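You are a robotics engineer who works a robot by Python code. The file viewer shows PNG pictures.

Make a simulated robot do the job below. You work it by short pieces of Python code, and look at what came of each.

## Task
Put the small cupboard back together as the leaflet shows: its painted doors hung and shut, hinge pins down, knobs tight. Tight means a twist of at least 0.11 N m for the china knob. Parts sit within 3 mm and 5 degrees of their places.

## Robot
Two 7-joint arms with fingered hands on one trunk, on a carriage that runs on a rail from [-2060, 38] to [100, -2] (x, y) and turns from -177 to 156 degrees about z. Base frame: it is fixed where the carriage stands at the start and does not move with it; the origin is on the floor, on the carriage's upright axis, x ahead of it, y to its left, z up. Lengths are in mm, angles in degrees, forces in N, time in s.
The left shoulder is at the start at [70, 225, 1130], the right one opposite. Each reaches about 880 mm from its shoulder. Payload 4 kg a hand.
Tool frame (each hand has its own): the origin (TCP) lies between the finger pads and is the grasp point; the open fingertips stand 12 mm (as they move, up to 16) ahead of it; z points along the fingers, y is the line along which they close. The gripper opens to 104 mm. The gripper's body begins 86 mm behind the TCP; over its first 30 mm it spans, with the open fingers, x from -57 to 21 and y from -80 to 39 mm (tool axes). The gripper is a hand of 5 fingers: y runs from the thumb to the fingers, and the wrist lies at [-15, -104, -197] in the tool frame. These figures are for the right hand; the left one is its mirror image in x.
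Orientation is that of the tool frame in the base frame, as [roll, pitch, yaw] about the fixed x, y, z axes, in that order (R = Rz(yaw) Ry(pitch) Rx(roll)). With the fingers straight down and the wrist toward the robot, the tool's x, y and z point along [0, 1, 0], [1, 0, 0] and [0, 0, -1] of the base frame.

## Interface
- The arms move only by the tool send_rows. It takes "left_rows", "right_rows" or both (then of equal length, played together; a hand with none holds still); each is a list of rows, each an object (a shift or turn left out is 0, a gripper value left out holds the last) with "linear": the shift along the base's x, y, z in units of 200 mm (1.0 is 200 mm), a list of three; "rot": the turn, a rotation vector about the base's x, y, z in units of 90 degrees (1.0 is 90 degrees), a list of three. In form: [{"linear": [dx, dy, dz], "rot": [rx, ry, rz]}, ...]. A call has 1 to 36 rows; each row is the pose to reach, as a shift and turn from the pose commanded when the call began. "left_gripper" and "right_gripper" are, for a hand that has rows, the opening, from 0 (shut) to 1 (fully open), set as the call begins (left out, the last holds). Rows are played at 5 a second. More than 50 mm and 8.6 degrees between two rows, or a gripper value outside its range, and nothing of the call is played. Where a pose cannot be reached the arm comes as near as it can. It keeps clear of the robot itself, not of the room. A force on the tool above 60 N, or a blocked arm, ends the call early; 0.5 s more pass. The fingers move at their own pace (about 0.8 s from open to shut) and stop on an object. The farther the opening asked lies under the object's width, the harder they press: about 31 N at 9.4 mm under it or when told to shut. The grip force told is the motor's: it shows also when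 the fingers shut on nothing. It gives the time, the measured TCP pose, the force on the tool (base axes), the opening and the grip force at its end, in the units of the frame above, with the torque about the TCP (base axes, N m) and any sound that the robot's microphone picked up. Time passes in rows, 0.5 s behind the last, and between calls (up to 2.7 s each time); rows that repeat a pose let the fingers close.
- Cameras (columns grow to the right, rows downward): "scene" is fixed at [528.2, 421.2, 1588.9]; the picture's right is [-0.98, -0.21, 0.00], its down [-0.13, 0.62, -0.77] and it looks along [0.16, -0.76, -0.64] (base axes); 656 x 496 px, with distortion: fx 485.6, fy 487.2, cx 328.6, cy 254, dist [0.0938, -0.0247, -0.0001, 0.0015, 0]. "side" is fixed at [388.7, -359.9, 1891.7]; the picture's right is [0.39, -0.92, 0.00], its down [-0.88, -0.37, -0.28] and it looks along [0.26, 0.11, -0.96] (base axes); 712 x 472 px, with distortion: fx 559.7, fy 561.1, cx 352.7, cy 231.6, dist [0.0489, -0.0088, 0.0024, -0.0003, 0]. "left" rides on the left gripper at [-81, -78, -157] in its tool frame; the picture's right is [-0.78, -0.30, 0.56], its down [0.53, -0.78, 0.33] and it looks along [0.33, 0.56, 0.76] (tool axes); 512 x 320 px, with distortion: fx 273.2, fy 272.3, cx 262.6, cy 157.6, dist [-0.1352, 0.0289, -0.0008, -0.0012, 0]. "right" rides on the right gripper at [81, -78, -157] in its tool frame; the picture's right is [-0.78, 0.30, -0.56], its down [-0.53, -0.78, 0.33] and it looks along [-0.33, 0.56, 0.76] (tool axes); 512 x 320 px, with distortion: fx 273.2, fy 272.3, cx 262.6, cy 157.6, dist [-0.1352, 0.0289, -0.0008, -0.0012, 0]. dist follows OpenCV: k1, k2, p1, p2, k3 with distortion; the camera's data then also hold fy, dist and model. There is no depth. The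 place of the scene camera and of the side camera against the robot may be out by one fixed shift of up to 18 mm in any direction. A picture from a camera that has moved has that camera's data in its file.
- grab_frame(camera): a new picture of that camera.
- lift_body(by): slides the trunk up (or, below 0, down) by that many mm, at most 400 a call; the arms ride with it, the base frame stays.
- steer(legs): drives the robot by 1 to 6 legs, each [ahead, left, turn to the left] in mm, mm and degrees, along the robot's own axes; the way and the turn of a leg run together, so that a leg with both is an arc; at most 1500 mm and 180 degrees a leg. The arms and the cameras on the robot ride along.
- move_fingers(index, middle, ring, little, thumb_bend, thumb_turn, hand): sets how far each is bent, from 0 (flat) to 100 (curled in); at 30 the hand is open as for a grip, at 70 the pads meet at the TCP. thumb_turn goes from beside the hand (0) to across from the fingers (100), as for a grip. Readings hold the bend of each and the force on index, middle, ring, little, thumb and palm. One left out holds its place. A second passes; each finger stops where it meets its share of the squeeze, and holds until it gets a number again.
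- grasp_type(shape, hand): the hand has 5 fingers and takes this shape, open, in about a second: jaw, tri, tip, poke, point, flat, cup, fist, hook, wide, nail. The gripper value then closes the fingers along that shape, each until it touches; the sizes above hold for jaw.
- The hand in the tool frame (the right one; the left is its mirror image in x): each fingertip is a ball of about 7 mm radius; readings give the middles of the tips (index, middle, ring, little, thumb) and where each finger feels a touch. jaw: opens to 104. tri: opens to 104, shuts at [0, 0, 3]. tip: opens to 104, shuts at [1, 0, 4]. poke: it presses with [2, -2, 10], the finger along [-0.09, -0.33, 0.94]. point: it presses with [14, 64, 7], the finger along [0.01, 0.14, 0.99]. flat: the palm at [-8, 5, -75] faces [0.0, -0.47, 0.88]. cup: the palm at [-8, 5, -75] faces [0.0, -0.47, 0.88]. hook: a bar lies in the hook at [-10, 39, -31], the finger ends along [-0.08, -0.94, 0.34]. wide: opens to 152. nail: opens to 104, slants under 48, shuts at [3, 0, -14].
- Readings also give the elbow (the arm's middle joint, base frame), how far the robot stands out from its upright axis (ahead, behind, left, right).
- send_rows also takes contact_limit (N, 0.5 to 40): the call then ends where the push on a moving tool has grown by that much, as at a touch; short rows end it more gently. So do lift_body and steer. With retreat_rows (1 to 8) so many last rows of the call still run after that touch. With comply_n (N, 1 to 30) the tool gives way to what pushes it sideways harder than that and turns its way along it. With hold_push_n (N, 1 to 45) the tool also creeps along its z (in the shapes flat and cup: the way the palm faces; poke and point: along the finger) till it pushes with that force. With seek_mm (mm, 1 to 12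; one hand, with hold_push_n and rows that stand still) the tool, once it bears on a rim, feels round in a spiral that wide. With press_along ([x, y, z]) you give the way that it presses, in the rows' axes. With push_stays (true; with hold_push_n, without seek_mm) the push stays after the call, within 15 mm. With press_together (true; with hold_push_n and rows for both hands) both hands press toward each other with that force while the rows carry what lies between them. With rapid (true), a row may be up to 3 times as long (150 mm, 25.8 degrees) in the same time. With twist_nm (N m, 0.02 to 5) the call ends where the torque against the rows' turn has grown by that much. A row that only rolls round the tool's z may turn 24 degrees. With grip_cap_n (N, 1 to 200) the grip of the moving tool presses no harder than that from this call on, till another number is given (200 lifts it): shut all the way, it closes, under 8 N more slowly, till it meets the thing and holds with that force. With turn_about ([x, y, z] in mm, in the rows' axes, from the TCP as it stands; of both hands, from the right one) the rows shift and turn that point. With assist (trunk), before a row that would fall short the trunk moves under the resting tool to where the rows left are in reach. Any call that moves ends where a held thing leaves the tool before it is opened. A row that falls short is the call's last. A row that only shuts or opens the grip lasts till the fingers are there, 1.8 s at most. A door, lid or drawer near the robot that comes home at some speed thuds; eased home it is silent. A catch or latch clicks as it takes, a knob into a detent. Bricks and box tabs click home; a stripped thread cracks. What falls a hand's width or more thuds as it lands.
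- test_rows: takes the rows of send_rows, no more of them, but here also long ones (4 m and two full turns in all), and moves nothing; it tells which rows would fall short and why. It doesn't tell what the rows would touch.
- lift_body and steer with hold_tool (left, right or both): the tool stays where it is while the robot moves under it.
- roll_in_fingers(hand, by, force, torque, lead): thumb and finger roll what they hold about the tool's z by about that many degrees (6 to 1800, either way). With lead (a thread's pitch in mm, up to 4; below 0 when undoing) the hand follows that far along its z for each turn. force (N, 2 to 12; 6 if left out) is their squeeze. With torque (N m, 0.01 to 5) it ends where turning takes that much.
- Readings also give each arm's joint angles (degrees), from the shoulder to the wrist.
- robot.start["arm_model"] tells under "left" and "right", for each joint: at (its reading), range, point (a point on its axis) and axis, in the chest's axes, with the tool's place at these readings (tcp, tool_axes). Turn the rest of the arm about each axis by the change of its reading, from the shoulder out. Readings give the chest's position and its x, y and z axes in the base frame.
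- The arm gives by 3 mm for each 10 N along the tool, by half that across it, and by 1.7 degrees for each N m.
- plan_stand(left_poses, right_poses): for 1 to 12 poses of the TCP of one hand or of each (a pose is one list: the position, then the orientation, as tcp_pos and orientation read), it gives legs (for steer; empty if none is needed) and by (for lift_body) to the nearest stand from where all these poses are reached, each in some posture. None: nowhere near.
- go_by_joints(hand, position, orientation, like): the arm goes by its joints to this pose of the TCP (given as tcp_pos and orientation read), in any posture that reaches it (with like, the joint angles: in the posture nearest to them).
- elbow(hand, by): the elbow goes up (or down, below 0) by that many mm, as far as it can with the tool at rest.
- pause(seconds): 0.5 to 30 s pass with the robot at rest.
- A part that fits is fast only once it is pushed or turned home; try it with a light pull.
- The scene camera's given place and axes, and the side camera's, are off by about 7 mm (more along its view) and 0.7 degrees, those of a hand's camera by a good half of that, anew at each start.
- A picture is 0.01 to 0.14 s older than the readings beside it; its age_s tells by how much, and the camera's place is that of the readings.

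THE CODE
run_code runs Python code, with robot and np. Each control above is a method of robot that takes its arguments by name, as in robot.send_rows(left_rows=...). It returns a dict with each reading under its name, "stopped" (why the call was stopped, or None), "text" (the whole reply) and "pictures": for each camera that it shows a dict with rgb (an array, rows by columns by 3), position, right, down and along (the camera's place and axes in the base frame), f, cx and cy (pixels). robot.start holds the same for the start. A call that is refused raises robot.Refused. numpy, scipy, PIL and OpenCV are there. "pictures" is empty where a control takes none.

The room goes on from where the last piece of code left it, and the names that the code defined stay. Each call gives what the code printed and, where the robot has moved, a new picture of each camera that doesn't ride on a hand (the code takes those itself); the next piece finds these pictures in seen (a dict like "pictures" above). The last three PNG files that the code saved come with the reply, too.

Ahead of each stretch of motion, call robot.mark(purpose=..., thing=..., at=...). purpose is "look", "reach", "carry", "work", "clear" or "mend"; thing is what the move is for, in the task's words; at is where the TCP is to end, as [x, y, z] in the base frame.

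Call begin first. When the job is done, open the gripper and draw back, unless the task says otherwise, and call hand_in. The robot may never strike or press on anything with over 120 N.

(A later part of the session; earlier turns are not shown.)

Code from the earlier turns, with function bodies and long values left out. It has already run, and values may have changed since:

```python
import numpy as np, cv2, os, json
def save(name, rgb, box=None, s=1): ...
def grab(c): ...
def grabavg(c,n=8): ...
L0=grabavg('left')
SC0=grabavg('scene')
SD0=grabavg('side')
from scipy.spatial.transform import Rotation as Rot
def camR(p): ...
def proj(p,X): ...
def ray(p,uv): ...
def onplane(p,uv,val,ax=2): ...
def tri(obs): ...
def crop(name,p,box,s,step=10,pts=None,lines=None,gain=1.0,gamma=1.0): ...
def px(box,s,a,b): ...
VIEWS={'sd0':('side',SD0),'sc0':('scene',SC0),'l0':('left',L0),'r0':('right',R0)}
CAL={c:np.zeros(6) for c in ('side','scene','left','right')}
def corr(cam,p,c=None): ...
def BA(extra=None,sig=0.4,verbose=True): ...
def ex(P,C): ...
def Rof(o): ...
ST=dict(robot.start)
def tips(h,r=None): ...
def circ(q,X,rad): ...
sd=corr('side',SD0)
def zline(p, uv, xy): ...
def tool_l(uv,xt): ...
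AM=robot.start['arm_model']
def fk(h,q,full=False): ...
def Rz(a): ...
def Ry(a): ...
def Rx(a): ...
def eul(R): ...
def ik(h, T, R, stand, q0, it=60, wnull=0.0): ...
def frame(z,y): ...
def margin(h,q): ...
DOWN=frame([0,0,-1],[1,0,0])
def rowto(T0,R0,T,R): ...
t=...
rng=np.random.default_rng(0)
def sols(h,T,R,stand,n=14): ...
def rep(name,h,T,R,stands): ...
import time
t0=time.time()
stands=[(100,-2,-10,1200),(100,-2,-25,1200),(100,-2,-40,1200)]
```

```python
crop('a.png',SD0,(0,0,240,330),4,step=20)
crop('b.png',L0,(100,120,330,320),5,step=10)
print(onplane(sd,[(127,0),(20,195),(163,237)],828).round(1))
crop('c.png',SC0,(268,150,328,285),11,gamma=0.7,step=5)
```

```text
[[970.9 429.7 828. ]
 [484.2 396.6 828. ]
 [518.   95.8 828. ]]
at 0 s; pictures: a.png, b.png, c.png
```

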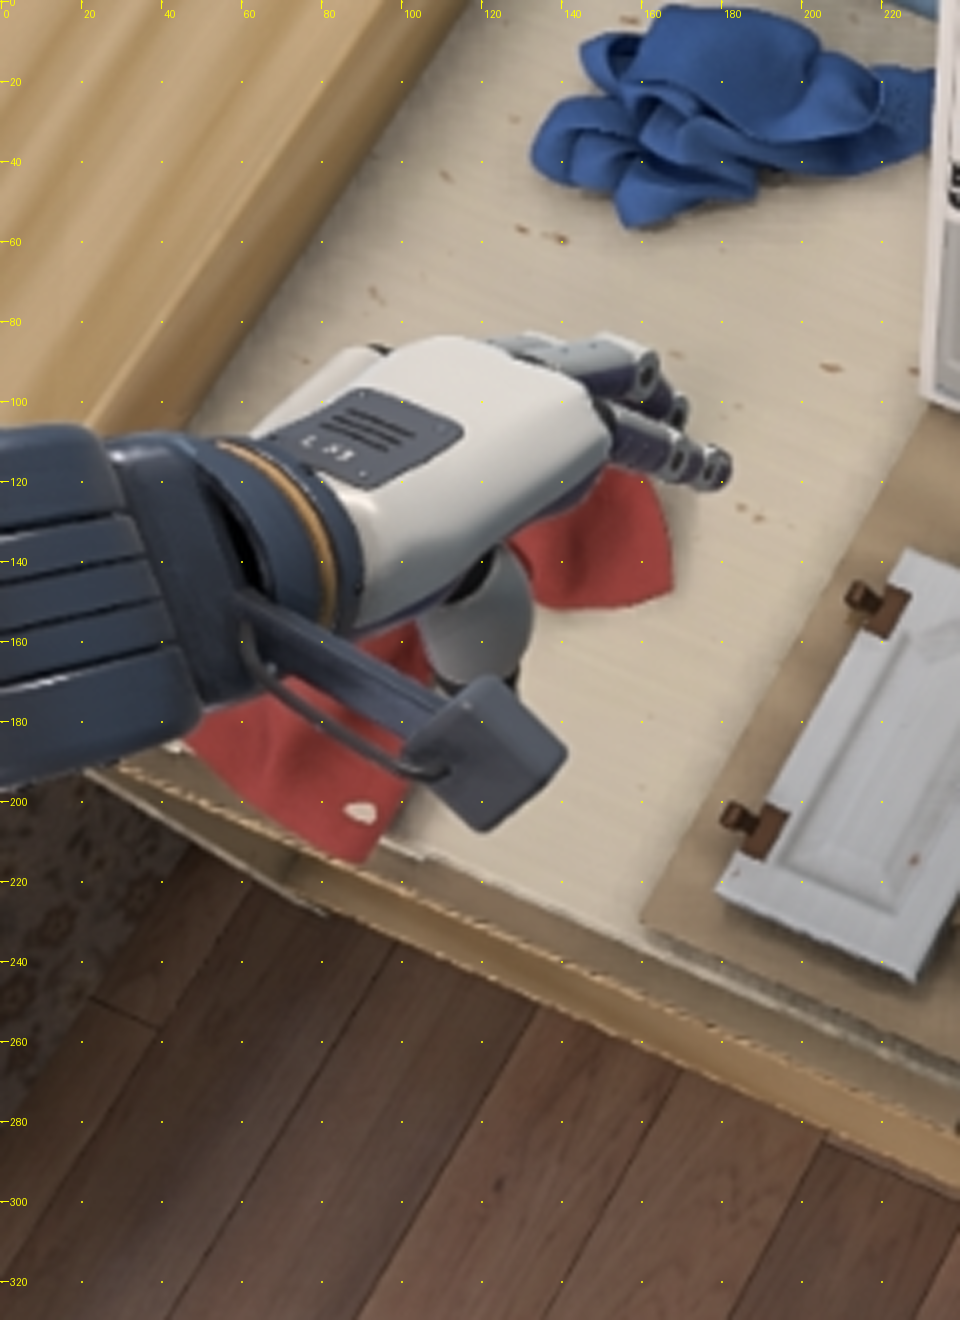

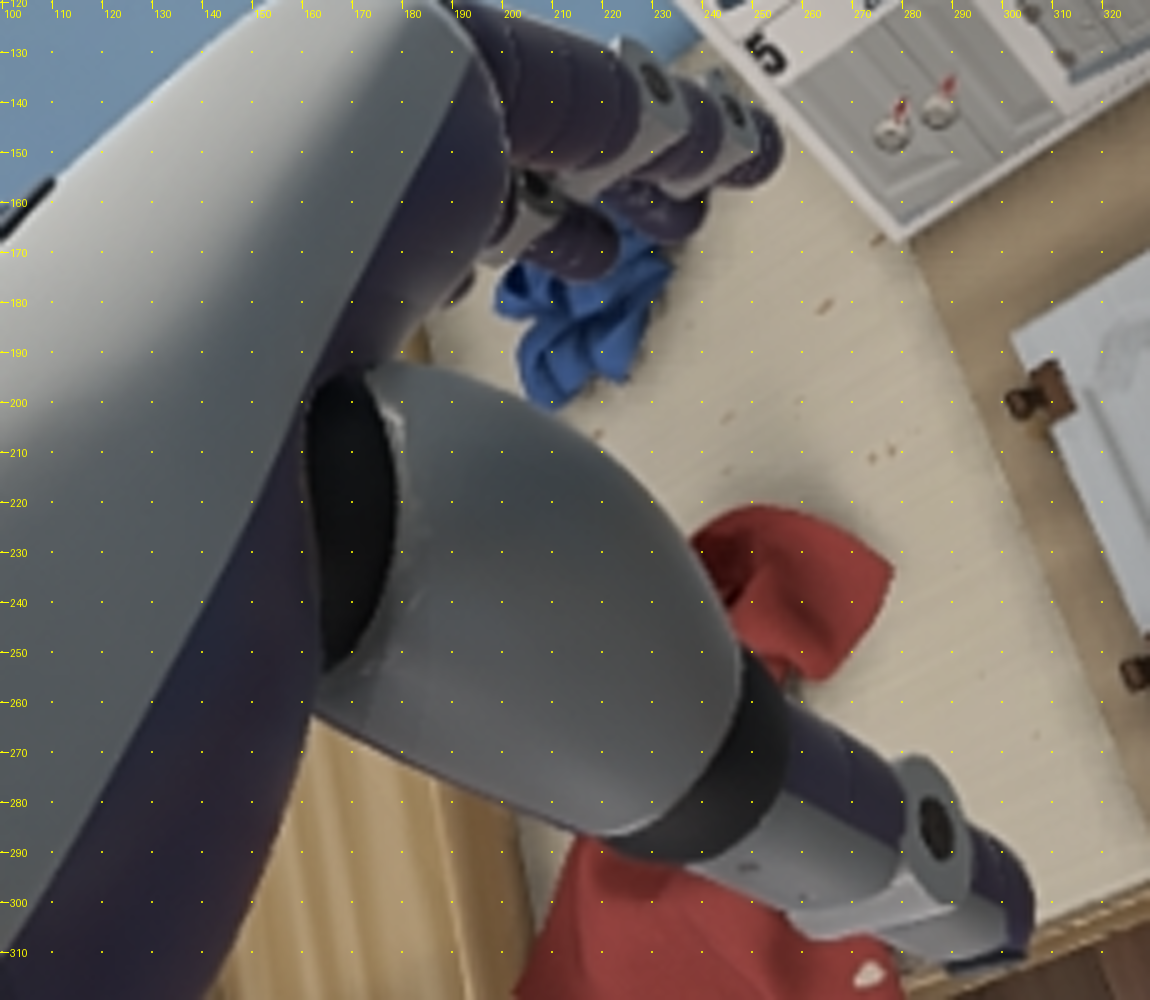

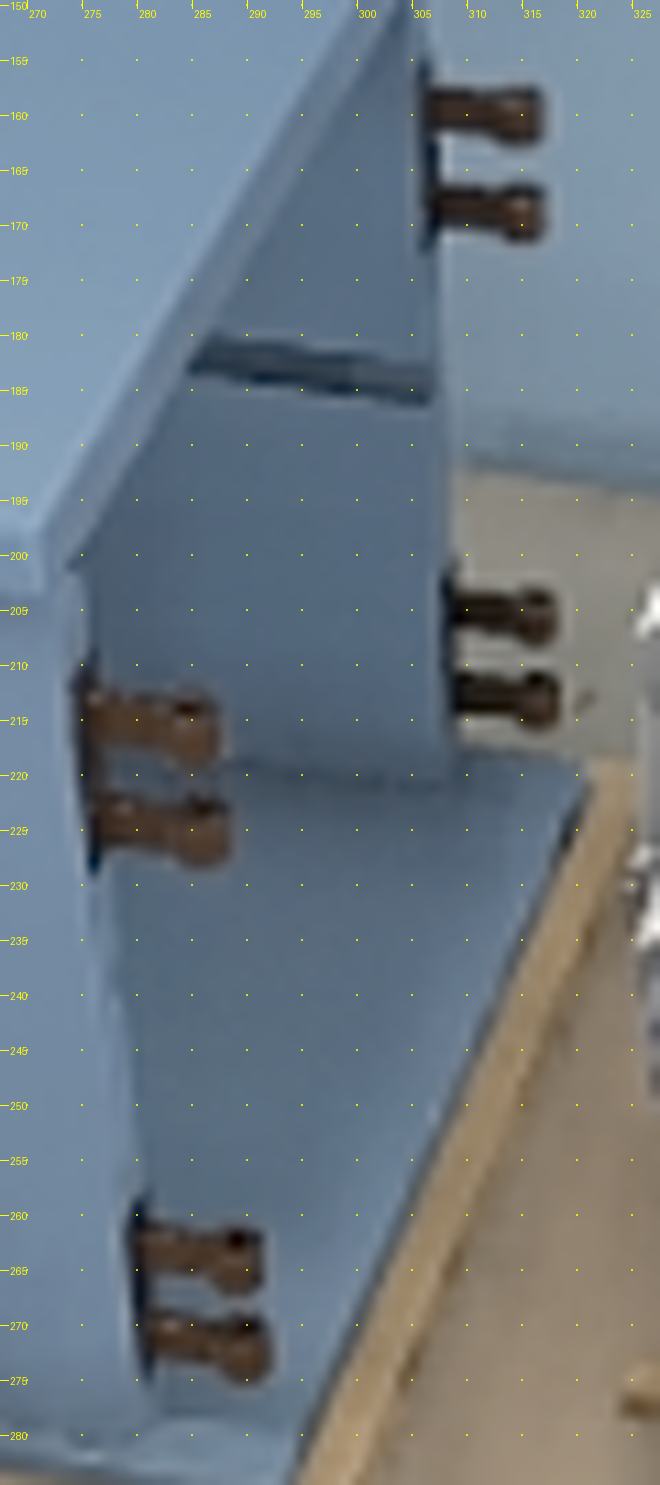

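```python
CMD={}
def upd(r):
    global ST
    ST={**ST,**{k:v for k,v in r.items() if k not in('pictures',)}}
    return r
def meas(h): return np.array(ST[h+'_tcp_pos'],float),Rof(ST[h+'_orientation'])
def sync(h=None):
    for k in ([h] if h else ['left','right']): CMD[k]=meas(k)
def show(h='right',r=None):
    r=r or ST
    print('t',r['time'],'stopped',r['stopped'])
    for k in r:
        if k.startswith(h+'_') or k in('sound','heard','robot x, y, heading','chest position'): print('  ',k,r[k])
def stand(): return (*ST['robot x, y, heading'],ST['chest position'][2])
robot.mark(purpose='reach',thing='shelf',at=[584,-455,857])
r=upd(robot.steer(legs=[[100,-2,15]])); print(r['text']); sync()
L1=grabavg('left'); R1=grabavg('right'); ST1=dict(ST)
save('a.png',L1['rgb'],None,2); save('b.png',R1['rgb'],None,2)
```

```text
time: 2.0
left_tcp_pos: [642.5, 114.9, 1254.9]
left_orientation: [-180.0, 0.0, 104.9]
left_ft_force: [-1.0, -0.4, -1.0]
left_moment: [0.0, 0.0, -0.04]
left_grip_width: 103.8
left_grip_force: 0.1
left_shape: jaw
left_bend: [30.0, 30.0, 30.0, 30.0, 30.0, 97.0]
left_finger forces: [0.0, 0.1, 0.0, 0.1, 0.1, 0.1]
left_fingertips: [[-6.5, 58.1, 2.8], [11.1, 58.6, 3.6], [28.5, 60.3, 0.5], [42.9, 57.0, -19.2], [-0.1, -59.3, 2.3]]
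left_joint angles: [110.2, 4.6, -58.1, 73.4, 63.3, -112.6, 58.5]
left_elbow: [410.7, 324.8, 1258.3]
right_tcp_pos: [632.2, -325.8, 1165.0]
right_orientation: [-180.0, 0.0, 104.8]
right_ft_force: [0.0, -0.2, 0.8]
right_moment: [-0.01, -0.03, 0.02]
right_grip_width: 103.8
right_grip_force: 0.0
right_shape: jaw
right_bend: [30.0, 30.0, 30.0, 30.0, 30.0, 97.0]
right_finger forces: [0.1, 0.0, 0.1, 0.0, 0.1, 0.1]
right_fingertips: [[5.9, 58.3, 3.4], [-11.2, 59.3, 4.4], [-27.9, 58.8, 0.3], [-43.1, 56.5, -19.1], [-0.2, -58.3, 2.4]]
right_joint angles: [15.2, 100.4, 19.3, 107.6, 98.4, -84.5, 20.8]
right_elbow: [309.0, -524.5, 1199.6]
trunk travel left (down, up): [-625.0, 315.0]
robot x, y, heading: [96.6, -4.4, 14.7]
stands out: [633.0, 2322.0, 771.0, 627.0]
chest position: [98.2, -2.2, 1129.2]
chest axes: [[0.9669, 0.255, 0.0006], [-0.255, 0.9669, 0.0], [-0.0006, -0.0001, 1.0]]
at 2 s; pictures: scene, side, a.png, b.png
```

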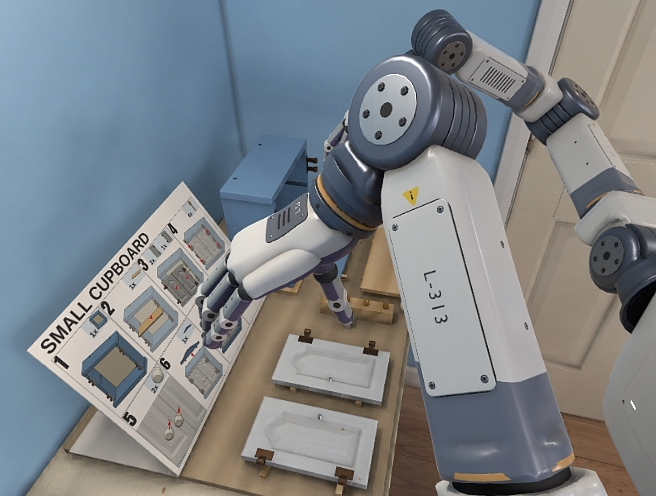

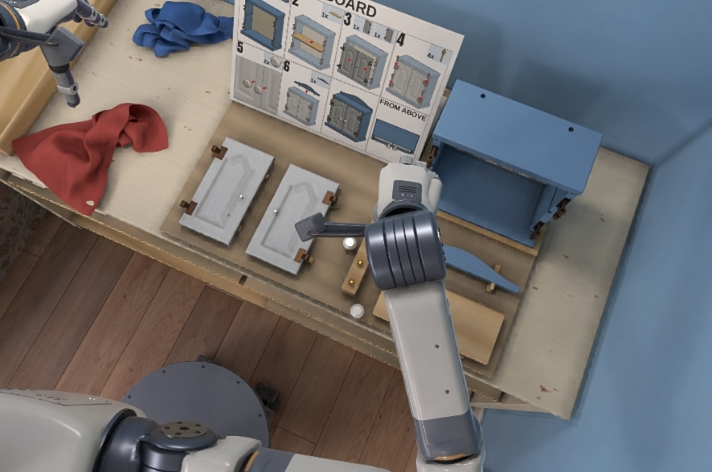

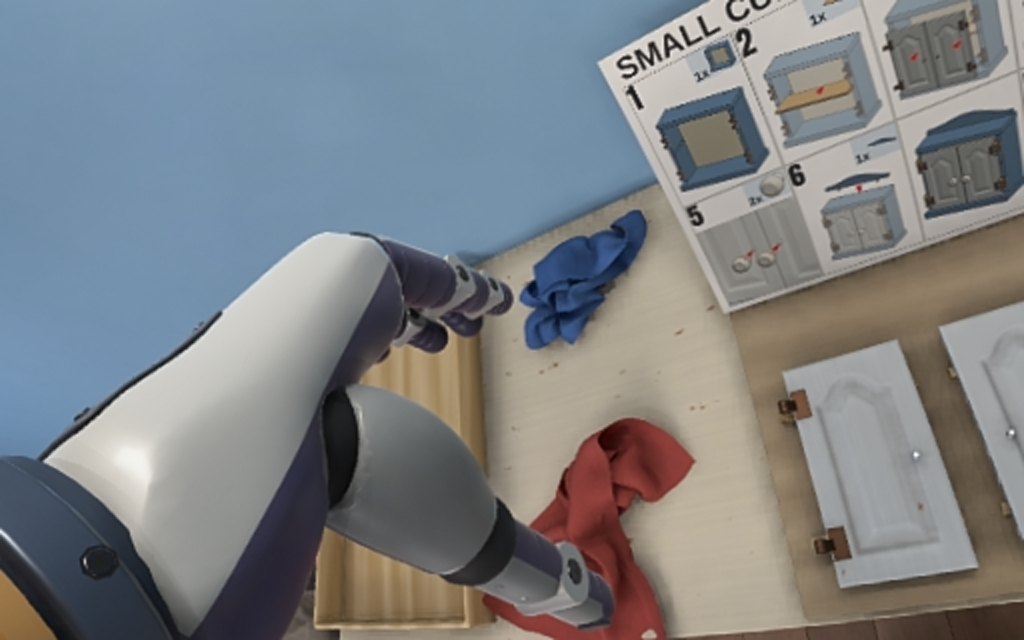

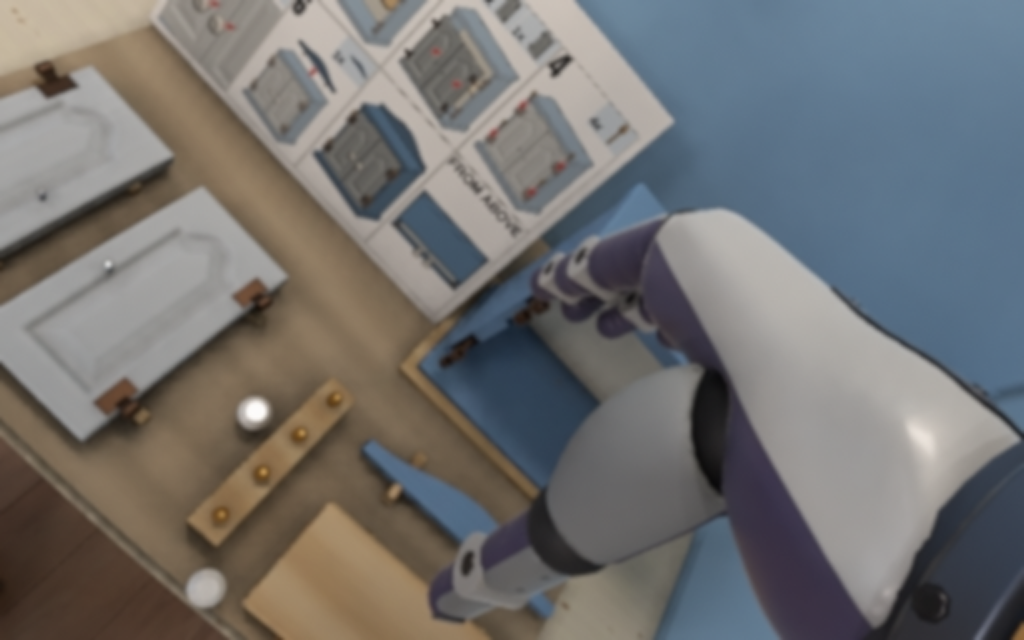

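```python
from scipy.interpolate import CubicSpline, PchipInterpolator
from scipy.spatial.transform import Slerp
def dense(start,wps,smooth=True,m=400):
    P=np.array([start[0]]+[np.array(w[0],float) for w in wps]); Rs=[start[1]]+[w[1] for w in wps]
    ang=[np.degrees(Rot.from_matrix(Rs[i+1]@Rs[i].T).magnitude()) for i in range(len(wps))]
    d=np.maximum(np.maximum(np.linalg.norm(np.diff(P,axis=0),axis=1),np.array(ang)*5.5),1e-3); s=np.r_[0,np.cumsum(d)]
    u=np.linspace(0,s[-1],m)
    Q=PchipInterpolator(s,P)(u) if (smooth and len(P)>2) else np.array([np.interp(u,s,P[:,k]) for k in range(3)]).T
    RR=Slerp(s,Rot.from_matrix(Rs))(u)
    return Q,RR
def path(start,wps,v=40,n=None,smooth=True,ease=True,w=None):
    Q,RR=dense(start,wps,smooth); w=w or 7.5
    ds=np.maximum(np.linalg.norm(np.diff(Q,axis=0),axis=1)/v,np.degrees((RR[1:]*RR[:-1].inv()).magnitude())/w); S=np.r_[0,np.cumsum(ds+1e-9)]
    if n is None: n=int(np.ceil(S[-1]+(2 if ease and S[-1]>2 else 0))); n=max(n,1)
    wt=np.ones(n)
    if ease and n>=4: wt[0]=0.5; wt[-1]=0.3; wt[-2]=0.7; wt[1]=0.9
    c=np.cumsum(wt)/wt.sum()*S[-1]; idx=np.interp(c,S,np.arange(len(S)))
    sl=Slerp(np.arange(len(S)),RR)
    return [(np.array([np.interp(i,np.arange(len(S)),Q[:,k]) for k in range(3)]),sl(min(i,len(S)-1)).as_matrix()) for i in idx]
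def rows_of(h,ps): return [rowto(*CMD[h],T,R) for T,R in ps]
def simq(h,ps,q=None,st=None):
    q=np.array(ST[h+'_joint angles'] if q is None else q,float); out=[]
    for T,R in ps:
        q,e,P=ik(h,T,R,st or stand(),q,it=12,wnull=0.03); out.append((q.copy(),e,P))
    return out
def test(**kw):
    a={h+'_rows':rows_of(h,ps) for h,ps in kw.items()}
    print(robot.test_rows(**a)['text'])
LOG=[]
def play(right=None,left=None,rg=None,lg=None,quiet=False,**kw):
    a={}
    if right is not None: a['right_rows']=rows_of('right',right)
    if left is not None: a['left_rows']=rows_of('left',left)
    if rg is not None: a['right_gripper']=rg
    if lg is not None: a['left_gripper']=lg
    r=upd(robot.send_rows(**a,**kw)); LOG.append({k:v for k,v in r.items() if k!='pictures'})
    free=r['stopped'] is None and not any(k in kw for k in('comply_n','hold_push_n','seek_mm'))
    for h,ps in (('right',right),('left',left)):
        if ps is None: continue
        T,R=meas(h)
        if free and np.linalg.norm(T-ps[-1][0])<8: CMD[h]=(np.array(ps[-1][0],float),ps[-1][1])
        else: CMD[h]=(T,R)
        if not quiet:
            print(h,'t',r['time'],'stopped:',r['stopped'],'| tcp',T,'err',(T-ps[-1][0]).round(1),np.degrees(Rot.from_matrix(R@ps[-1][1].T).as_rotvec()).round(1),'| F',r[h+'_ft_force'],'M',r[h+'_moment'],'| w',r[h+'_grip_width'],r[h+'_grip_force'],r[h+'_finger forces'],'\n    q',r[h+'_joint angles'],'elbow',r[h+'_elbow'],'chest z',r['chest position'][2])
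    if not quiet:
        for k,v in r.items():
            if k not in KNOWN: print('   *',k,':',v)
    return r
KNOWN=set(robot.start.keys())
RSH=Rz(-0.8)@Ry(-4.5)@DOWN
print(RSH.round(3))
RLP=Rz(20)@Ry(-15)@DOWN
pr=path(CMD['right'],[([583,-453,945],RSH)],n=12)
pl=path(CMD['left'],[([500,440,1080],RLP)],n=12)
test(right=pr,left=pl)
for h,ps in(('right',pr),('left',pl)):
    o=simq(h,ps); print(h,o[-1][0].round(),o[-1][1],o[-1][2][[3,5]].round())
```

```text
[[ 0.014  0.997  0.078]
 [ 1.    -0.014 -0.001]
 [ 0.     0.078 -0.997]]
every row is in reach
left fingertips at the last pose, as now bent (base frame): [[557.0, 454.0, 1092.0], [553.0, 471.0, 1091.0], [547.0, 487.0, 1095.0], [534.0, 498.0, 1113.0], [449.0, 421.0, 1062.0]]
right fingertips at the last pose, as now bent (base frame): [[642.0, -447.0, 946.0], [643.0, -464.0, 945.0], [643.0, -481.0, 949.0], [639.0, -496.0, 968.0], [526.0, -451.0, 938.0]]
right [-21.  47.  59. 122.  59. -92.   5.] 0.0009878172930799002 [[ 223. -474.  921.]
 [ 463. -466. 1133.]]
left [ 98.  80. -74. 129.  63. -77.  56.] 6.223447753812657e-06 [[  98.  571. 1145.]
 [ 352.  402. 1244.]]
at 2 s; pictures: scene, side
```

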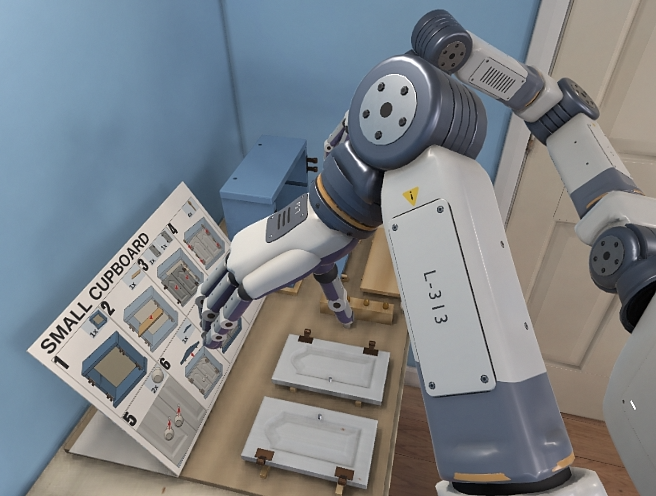

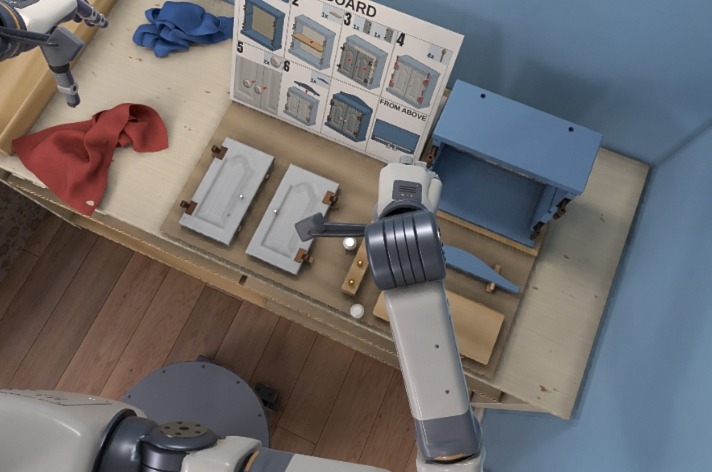

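```python
robot.mark(purpose='reach',thing='shelf',at=[583,-453,858])
r=upd(robot.grasp_type(shape='wide',hand='right')); show('right',r)
r=play(right=pr,left=pl,rg=0.78)
print(r['right_fingertips'],r['right_bend'])
R2=grabavg('right'); SC2=grabavg('scene',4); SD2=grabavg('side',4); ST2=dict(ST)
save('a.png',R2['rgb'],None,3)
```

```text
t 2.9 stopped None
   right_tcp_pos [634.6, -324.9, 1164.9]
   right_orientation [-180.0, 0.0, 104.8]
   right_ft_force [0.1, 0.0, 0.3]
   right_moment [-0.03, 0.0, 0.01]
   right_grip_width 149.9
   right_grip_force 0.0
   right_shape wide
   right_bend [15.0, 16.0, 14.0, 7.0, 0.0, 100.0]
   right_finger forces [0.0, 0.0, 0.1, 0.1, 0.0, 0.0]
   right_fingertips [[6.0, 81.2, -13.0], [-11.1, 82.1, -12.3], [-28.7, 82.0, -14.6], [-43.8, 71.5, -32.4], [1.6, -84.2, -13.9]]
   right_joint angles [15.2, 100.4, 19.3, 107.6, 98.4, -84.5, 20.8]
   right_elbow [309.0, -524.5, 1199.6]
   robot x, y, heading [96.7, -4.4, 14.7]
   chest position [97.9, -2.4, 1129.8]
right t 5.8 stopped: None | tcp [ 585.6 -454.4  944.9] err [ 2.6 -1.4 -0.1] [ 0.1 -0.   0. ] | F [-1.0, -0.9, -0.6] M [-0.02, 0.01, 0.01] | w 118.6 0.2 [0.1, 0.0, 0.1, 0.0, 0.0, 0.0] 
    q [-14.1, 44.0, 58.2, 121.2, 56.0, -96.2, 1.3] elbow [242.8, -455.0, 901.6] chest z 1131.7
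left t 5.8 stopped: None | tcp [ 503.1  440.8 1079.8] err [ 3.1  0.8 -0.2] [ 0.1  0.1 -0.2] | F [0.3, 0.8, -0.4] M [0.02, -0.02, 0.02] | w 103.8 0.0 [0.0, 0.1, 0.1, 0.1, 0.0, 0.0] 
    q [96.1, 79.6, -73.0, 129.3, 63.1, -76.9, 55.7] elbow [100.8, 573.9, 1143.7] chest z 1131.7
   * left joints allow a turn about the tool's z of : [220.0, -120.0]
   * right joints allow a turn about the tool's z of : [90.0, -190.0]
[[6.2, 65.3, -2.0], [-11.5, 65.6, 0.8], [-27.7, 66.7, -4.3], [-43.3, 63.6, -24.0], [-0.3, -66.6, -1.8]] [27.0, 26.0, 25.0, 21.0, 8.0, 98.0]
at 6 s; pictures: scene, side, a.png
```

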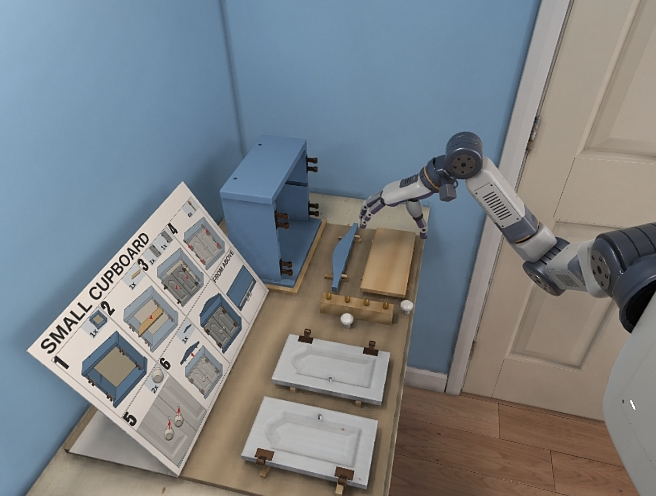

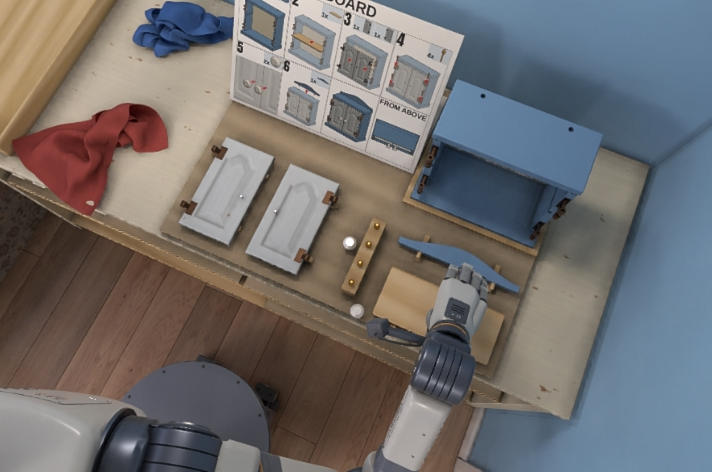

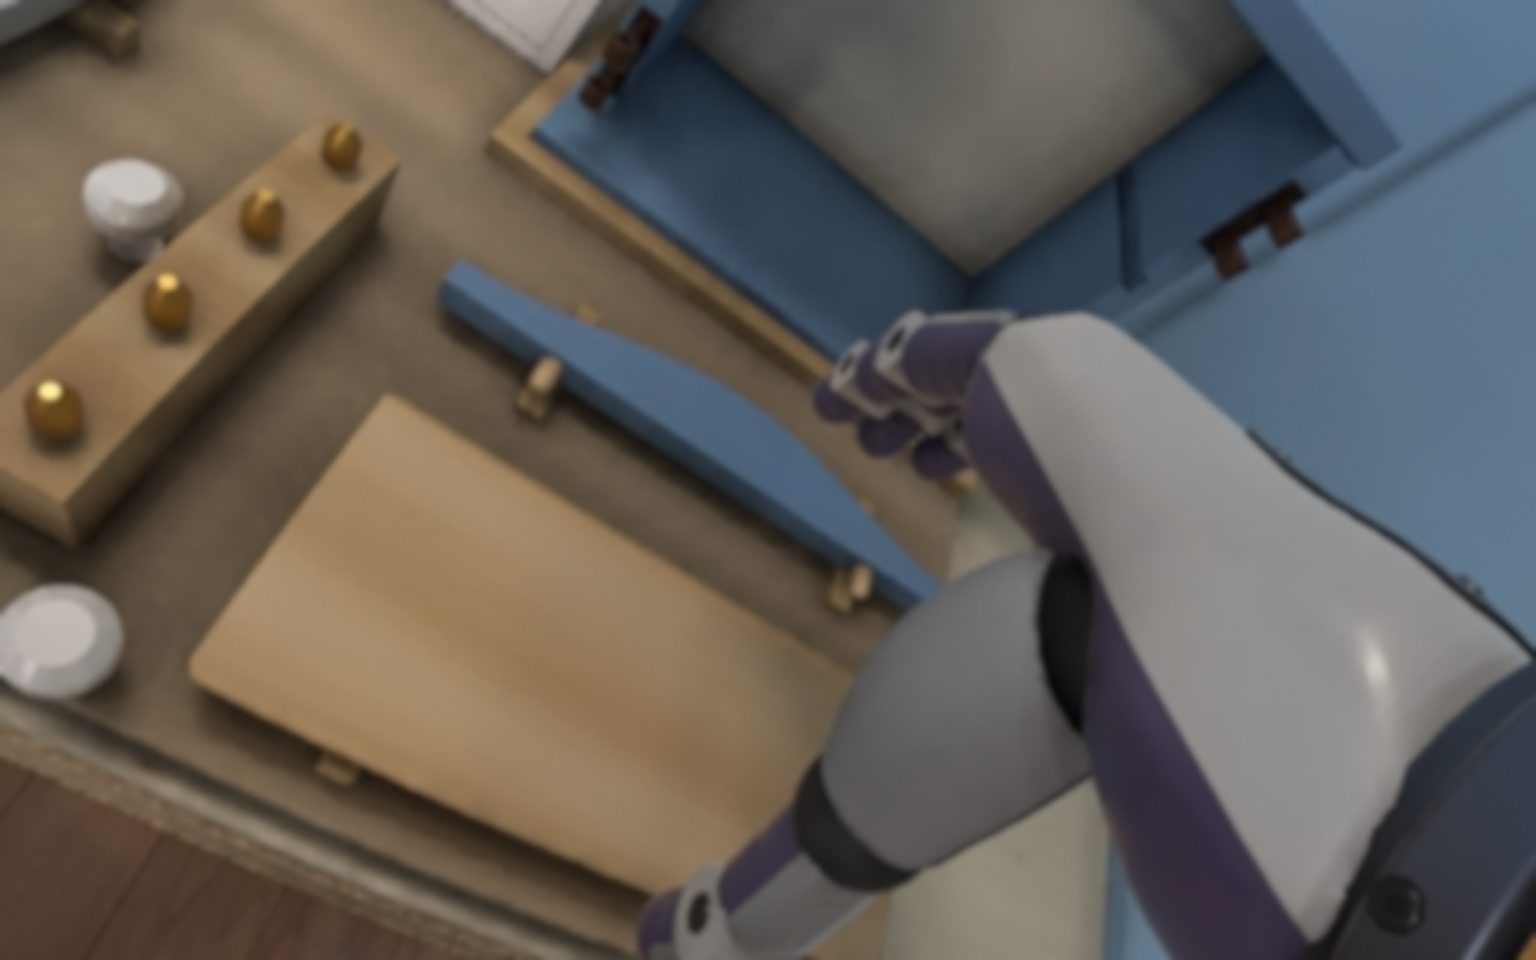

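```python
from scipy.ndimage import map_coordinates, gaussian_filter
VIEWS.update({'l1':('left',L1),'r1':('right',R1),'r2':('right',R2)})
VST={'l0':robot.start,'r0':robot.start,'sd0':robot.start,'sc0':robot.start,'l1':ST1,'r1':ST1,'r2':ST2}
# hand masks
def handcaps(h,st):
    T=np.array(st[h+'_tcp_pos']); R=Rof(st[h+'_orientation']); s=1 if h=='right' else -1
    tp=np.array(st[h+'_fingertips']); m=np.array([s,1,1]); C=[]
    mcp=np.array([[10,22,-88],[-10,26,-90],[-28,22,-88],[-44,12,-84]])*m
    for a,b in zip(mcp,tp[:4]):
        mid=(a+b)/2; d=b-a; L=np.linalg.norm(d); nrm=np.array([0,d[2],-d[1]])/L; mid=mid+nrm*np.sqrt(max(52**2-L*L/4,0))*0.9
        C+=[(a,mid,12),(mid,b,11)]
    tb=np.array([6,-36,-92])*m; C+=[(tb,tp[4],13),(tb,(tb+tp[4])/2+[0,-4,0],17)]
    for x in(4,-16,-38): C.append((np.array([x,18,-92])*m,np.array([x*0.5-8,-55,-128])*m,20))
    return [(T+R@a,T+R@b,r) for a,b,r in C],T,R,m
def segdist(o,X,a,b):
    # distance between sight lines o->X (N) and segment a-b
    ts=np.linspace(0,1,9)[:,None]; Q=a+(b-a)*ts; d=X-o; L=np.linalg.norm(d,axis=1); d=d/L[:,None]
    t=np.clip((Q-o)@d.T,0,L-3); return np.linalg.norm(o+t[:,:,None]*d[None]-Q[:,None],axis=2).min(0)
HANDPOLY=np.array([(320,110),(345,100),(368,101),(420,138),(512,200),(512,320),(262,320),(262,252),(285,208),(312,188),(338,180),(318,150)])
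def handfree(v,q,X,uv):
    cam=VIEWS[v][0]; st=VST[v]; ok=np.ones(len(X),bool); o=q['position']
    for h in('left','right'):
        C,T,R,m=handcaps(h,st)
        if cam==h:
            C=C[:10]; poly=HANDPOLY.astype(np.float32).copy()
            if h=='left': poly[:,0]=524-poly[:,0]; poly[:,1]+=5; poly[4:6,0]=0
            ok&=np.array([cv2.pointPolygonTest(poly,(float(a),float(b)),True)<-3 for a,b in uv])
        else:
            W=T+R@(np.array([-15,-104,-197])*m); E=np.array(st[h+'_elbow'])
            C=C+[(W,T+R@(np.array([-15,-60,-135])*m),42),(W,W+1e-3,62),(W,E,58),(T+R@(np.array([85,-82,-165])*m),W*0.5+0.5*(T+R@(np.array([-15,-60,-135])*m)),26)]
        for a,b,r in C: ok&=segdist(o,X,a,b)>r+1.5
    return ok
def boxhit(o,X,B):
    R,c,h=B; a=(o-c)@R; d=(X-o)@R
    with np.errstate(divide='ignore',invalid='ignore'):
        t1=(-h-a)/d; t2=(h-a)/d
    tn=np.minimum(t1,t2).max(1); tf=np.maximum(t1,t2).min(1); L=np.linalg.norm(d,axis=1)
    return (tn<tf)&(tn<1-1.2/L)&(tf>0)
def edge_meas(img,uv,tg,rng_,sg):
    n=np.c_[-tg[:,1],tg[:,0]]; s=np.arange(-rng_-2,rng_+2.01,0.25); al=np.array([-1.5,-.5,.5,1.5])
    P=uv[:,None,None,:]+s[None,:,None,None]*n[:,None,None,:]+al[None,None,:,None]*tg[:,None,None,:]
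    prof=np.stack([map_coordinates(img[...,c],[P[...,1],P[...,0]],order=3,prefilter=False,mode='nearest').mean(2) for c in range(3)],-1)
    g=np.linalg.norm(np.gradient(prof,0.25,axis=1),axis=2)
    w=g*np.exp(-0.5*(s/sg)**2); pk=(g[:,1:-1]>=g[:,:-2])&(g[:,1:-1]>=g[:,2:])&(np.abs(s[1:-1])<=rng_)
    w=np.where(pk,w[:,1:-1],0); i=w.argmax(1)+1; k=np.arange(len(i))
    a,b,c=g[k,i-1],g[k,i],g[k,i+1]; off=s[i]+0.25*0.5*(a-c)/np.minimum(a-2*b+c,-1e-9)
    return uv+off[:,None]*n,n,np.where(w.max(1)>0,b,0)
IMG={}
def img_of(v):
    if v not in IMG: IMG[v]=gaussian_filter(VIEWS[v][1]['rgb'].astype(float),(0.3,0.3,0))
    return IMG[v]
PAR=dict(cx=811.,cy=-449.4,cz=860.5,cyaw=-0.7,tw=124.3,tf=-2.5,tb=105.,th=220.3,tt=15.,so=120.,si=108.,bf=-34.,bw=125.,g0=104.,g1=114.,gd=113.,back=98.,hu=-24.7,hv=114.,hz1=179.4,hz2=53.2,du=92.3,dv=74.6,
 sx=583.2,sy=-455.,sz=863.9,syaw=-0.8,sw=112.,sd=49.,st=9.,
 lx=649.2,ly=12.9,lyaw=-0.9,rx=647.2,ry=-130.4,ryaw=-0.65,dz=864.,dh=99.6,dw=53.7,dt=12.,
 kx=630.8,ky=-286.2,kz=874.6,kyaw=-0.7,kl=75.,kw=13.3)
def F(P,o):
    if o=='c': return Rz(P['cyaw']),np.array([P['cx'],P['cy'],P['cz']])
    z={'s':'sz','l':'dz','r':'dz','k':'kz'}[o]
    return Rz(P[o+'yaw']),np.array([P[o+'x'],P[o+'y'],P[z]])
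def rect(a,b,z): return [((a,b,z),(a,-b,z)),((a,-b,z),(-a,-b,z)),((-a,-b,z),(-a,b,z)),((-a,b,z),(a,b,z))]
def local(P,o):
    p=type('o',(),P)
    if o=='c':
        S=[((p.tf,p.tw,p.th),(p.tf,-p.tw,p.th),1),((p.tb,p.tw,p.th),(p.tb,-p.tw,p.th),1),((p.bf,p.bw,0),(p.bf,-p.bw,0),1),((p.tf,p.tw,p.th-p.tt),(p.tf,-p.tw,p.th-p.tt),0),((p.back,p.si,0),(p.back,-p.si,0),1)]
        for s in(1,-1):
            S+=[((p.tf,s*p.tw,p.th),(p.tb,s*p.tw,p.th),1),((p.bf,s*p.bw,0),(0,s*p.bw,0),1),((p.tf,s*p.tw,p.th-p.tt),(p.tb,s*p.tw,p.th-p.tt),0),
                ((0,s*p.si,62),(0,s*p.si,100),0),((0,s*p.si,118),(0,s*p.si,140),0),((0,s*p.so,62),(0,s*p.so,140),0),((0,s*p.si,186),(0,s*p.si,204),0),((0,s*p.so,186),(0,s*p.so,204),0),
                ((p.back,s*p.si,0),(p.back,s*p.si,100),1),((p.back,s*p.si,118),(p.back,s*p.si,200),1),
                ((2,s*p.si,p.g0),(95,s*p.si,p.g0),2),((2,s*p.si,p.g1),(95,s*p.si,p.g1),2)]
        B=[((p.tf,-p.tw,p.th-p.tt),(p.tb,p.tw,p.th)),((p.bf,-p.bw,-15),(p.tb,p.bw,0)),((0,p.si,0),(102,p.so,206)),((0,-p.so,0),(102,-p.si,206)),((p.back,-p.so,0),(102,p.so,206))]
        for s in(1,-1):
            for hz in(p.hz1,p.hz2): B.append(((p.hu-7,s*p.hv-7,hz-35),(0,s*p.hv+7,hz+2)))
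        return S,B
    if o=='s': return [(a,b,1) for a,b in rect(p.sd,p.sw,0)]+[(a,b,0) for a,b in rect(p.sd,p.sw,-p.st)],[((-p.sd,-p.sw,-p.st),(p.sd,p.sw,0))]
    if o=='k': return [(a,b,1) for a,b in rect(p.kl,p.kw,0)],[((-p.kl,-p.kw,-34),(p.kl,p.kw,0))]+[((x-7,-7,0),(x+7,7,16)) for x in(-60,-20,20,60)]
    s=1 if o=='l' else -1
    return [(a,b,1) for a,b in rect(p.dh,p.dw,0)]+[(a,b,0) for a,b in rect(p.dh,p.dw,-p.dt)],[((-p.dh,-p.dw,-p.dt),(p.dh,p.dw,0))]+[((x-17,s*56-14,-4),(x+17,s*56+14,17)) for x in(-63.3,63.3)]
LEAF=(Ry(-58.),np.array([0,0,0.]),np.array([1,1,1.]))
def world(P,objs,poses=None):
    A=[];Bq=[];K=[];O=[];BX=[]
    for o in objs:
        R,t=poses[o] if poses and o in poses else F(P,o); S,B=local(P,o)
        A.append(np.array([s[0] for s in S],float)@R.T+t); Bq.append(np.array([s[1] for s in S],float)@R.T+t); K+=[s[2] for s in S]; O+=[o]*len(S)
        for lo,hi in B: lo=np.array(lo,float); hi=np.array(hi,float); BX.append((R,R@((lo+hi)/2)+t,np.abs(hi-lo)/2-0.15))
    return np.vstack(A),np.vstack(Bq),np.array(K),np.array(O),BX
def samples(v,q,W,rng_=3,sg=2,thr=4,only=None):
    A,B,K,O,BX=W; cam=VIEWS[v][0]; I=[];Tt=[]
    for i in range(len(A)):
        c=(np.array([A[i],B[i]])-q['position'])@np.array(q['along'])
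        if c.max()<30: continue
        L=np.linalg.norm(B[i]-A[i]); n=int(np.clip(L*q['f']/max(c.mean(),80)/4,2,50)); m=min(0.3,4/L); t=np.linspace(m,1-m,n); I+=[i]*n; Tt+=list(t)
    I=np.array(I); Tt=np.array(Tt); X=A[I]+(B[I]-A[I])*Tt[:,None]
    c=(X-q['position'])@camR(q).T; uv=proj(q,X); H,Wd=q['rgb'].shape[:2]
    ok=(c[:,2]>30)&(np.hypot(c[:,0],c[:,1])<1.45*c[:,2])&(uv[:,0]>4)&(uv[:,0]<Wd-5)&(uv[:,1]>4)&(uv[:,1]<H-5)
    for b in BX: ok&=~boxhit(q['position'],X,b)
    I,Tt,X,uv=I[ok],Tt[ok],X[ok],uv[ok]
    if len(I)==0: return None
    d=(B[I]-A[I]); d/=np.linalg.norm(d,axis=1)[:,None]; tg=proj(q,X+d*0.5)-uv; tg/=np.linalg.norm(tg,axis=1)[:,None]
    ok=handfree(v,q,X,uv)
    dv=uv[None]-uv[:,None]; al=np.abs((dv*tg[:,None]).sum(2)); pe=np.abs(dv[...,0]*tg[:,None,1]-dv[...,1]*tg[:,None,0])
    sep=4.5 if cam=='right' else 3.
    near=((al<4)&(pe<sep)&(I[None]!=I[:,None])).any(1); ok&=(K[I]==1)|~near
    if only: ok&=np.isin(O[I],list(only))
    I,Tt,uv,tg=I[ok],Tt[ok],uv[ok],tg[ok]
    if len(I)==0: return None
    m,n,g=edge_meas(img_of(v),uv,tg,rng_,sg); ok=g>(thr*0.5 if cam=='right' else thr)
    return I[ok],Tt[ok],m[ok],n[ok],g[ok]
VOBJ={v:'cslrk' for v in VIEWS}
VD={}   # per-view pose corrections
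def viewcam(v,C=None,D=None):
    cam,p=VIEWS[v]; c=(C or CAL)[cam].copy(); D=VD if D is None else D
    if v in D: c=c+D[v]
    return corr(cam,p,c)
def overlay(name,v,box=None,s=3,W=None,**kw):
    q=viewcam(v); W=W or world(PAR,VOBJ[v]); A,B,K,O,BX=W; lines=[]
    for a,b in zip(A,B):
        X=a+(b-a)*np.linspace(0,1,60)[:,None]; c=(X-q['position'])@camR(q).T; ok=(c[:,2]>30)&(np.hypot(c[:,0],c[:,1])<1.45*c[:,2])
        for bx in BX: ok&=~boxhit(q['position'],X,bx)
        uv=proj(q,X); lines+=[uv[i:i+2] for i in range(0,59,2) if ok[i] and ok[i+1]]
    H,Wd=q['rgb'].shape[:2]; crop(name,q,box or (0,0,Wd,H),s,lines=lines,**kw)
overlay('a.png','r2',step=20); overlay('b.png','r1',step=20); overlay('c.png','l1',(330,100,512,320),5)
```

```text
at 6 s; pictures: a.png, b.png, c.png
```

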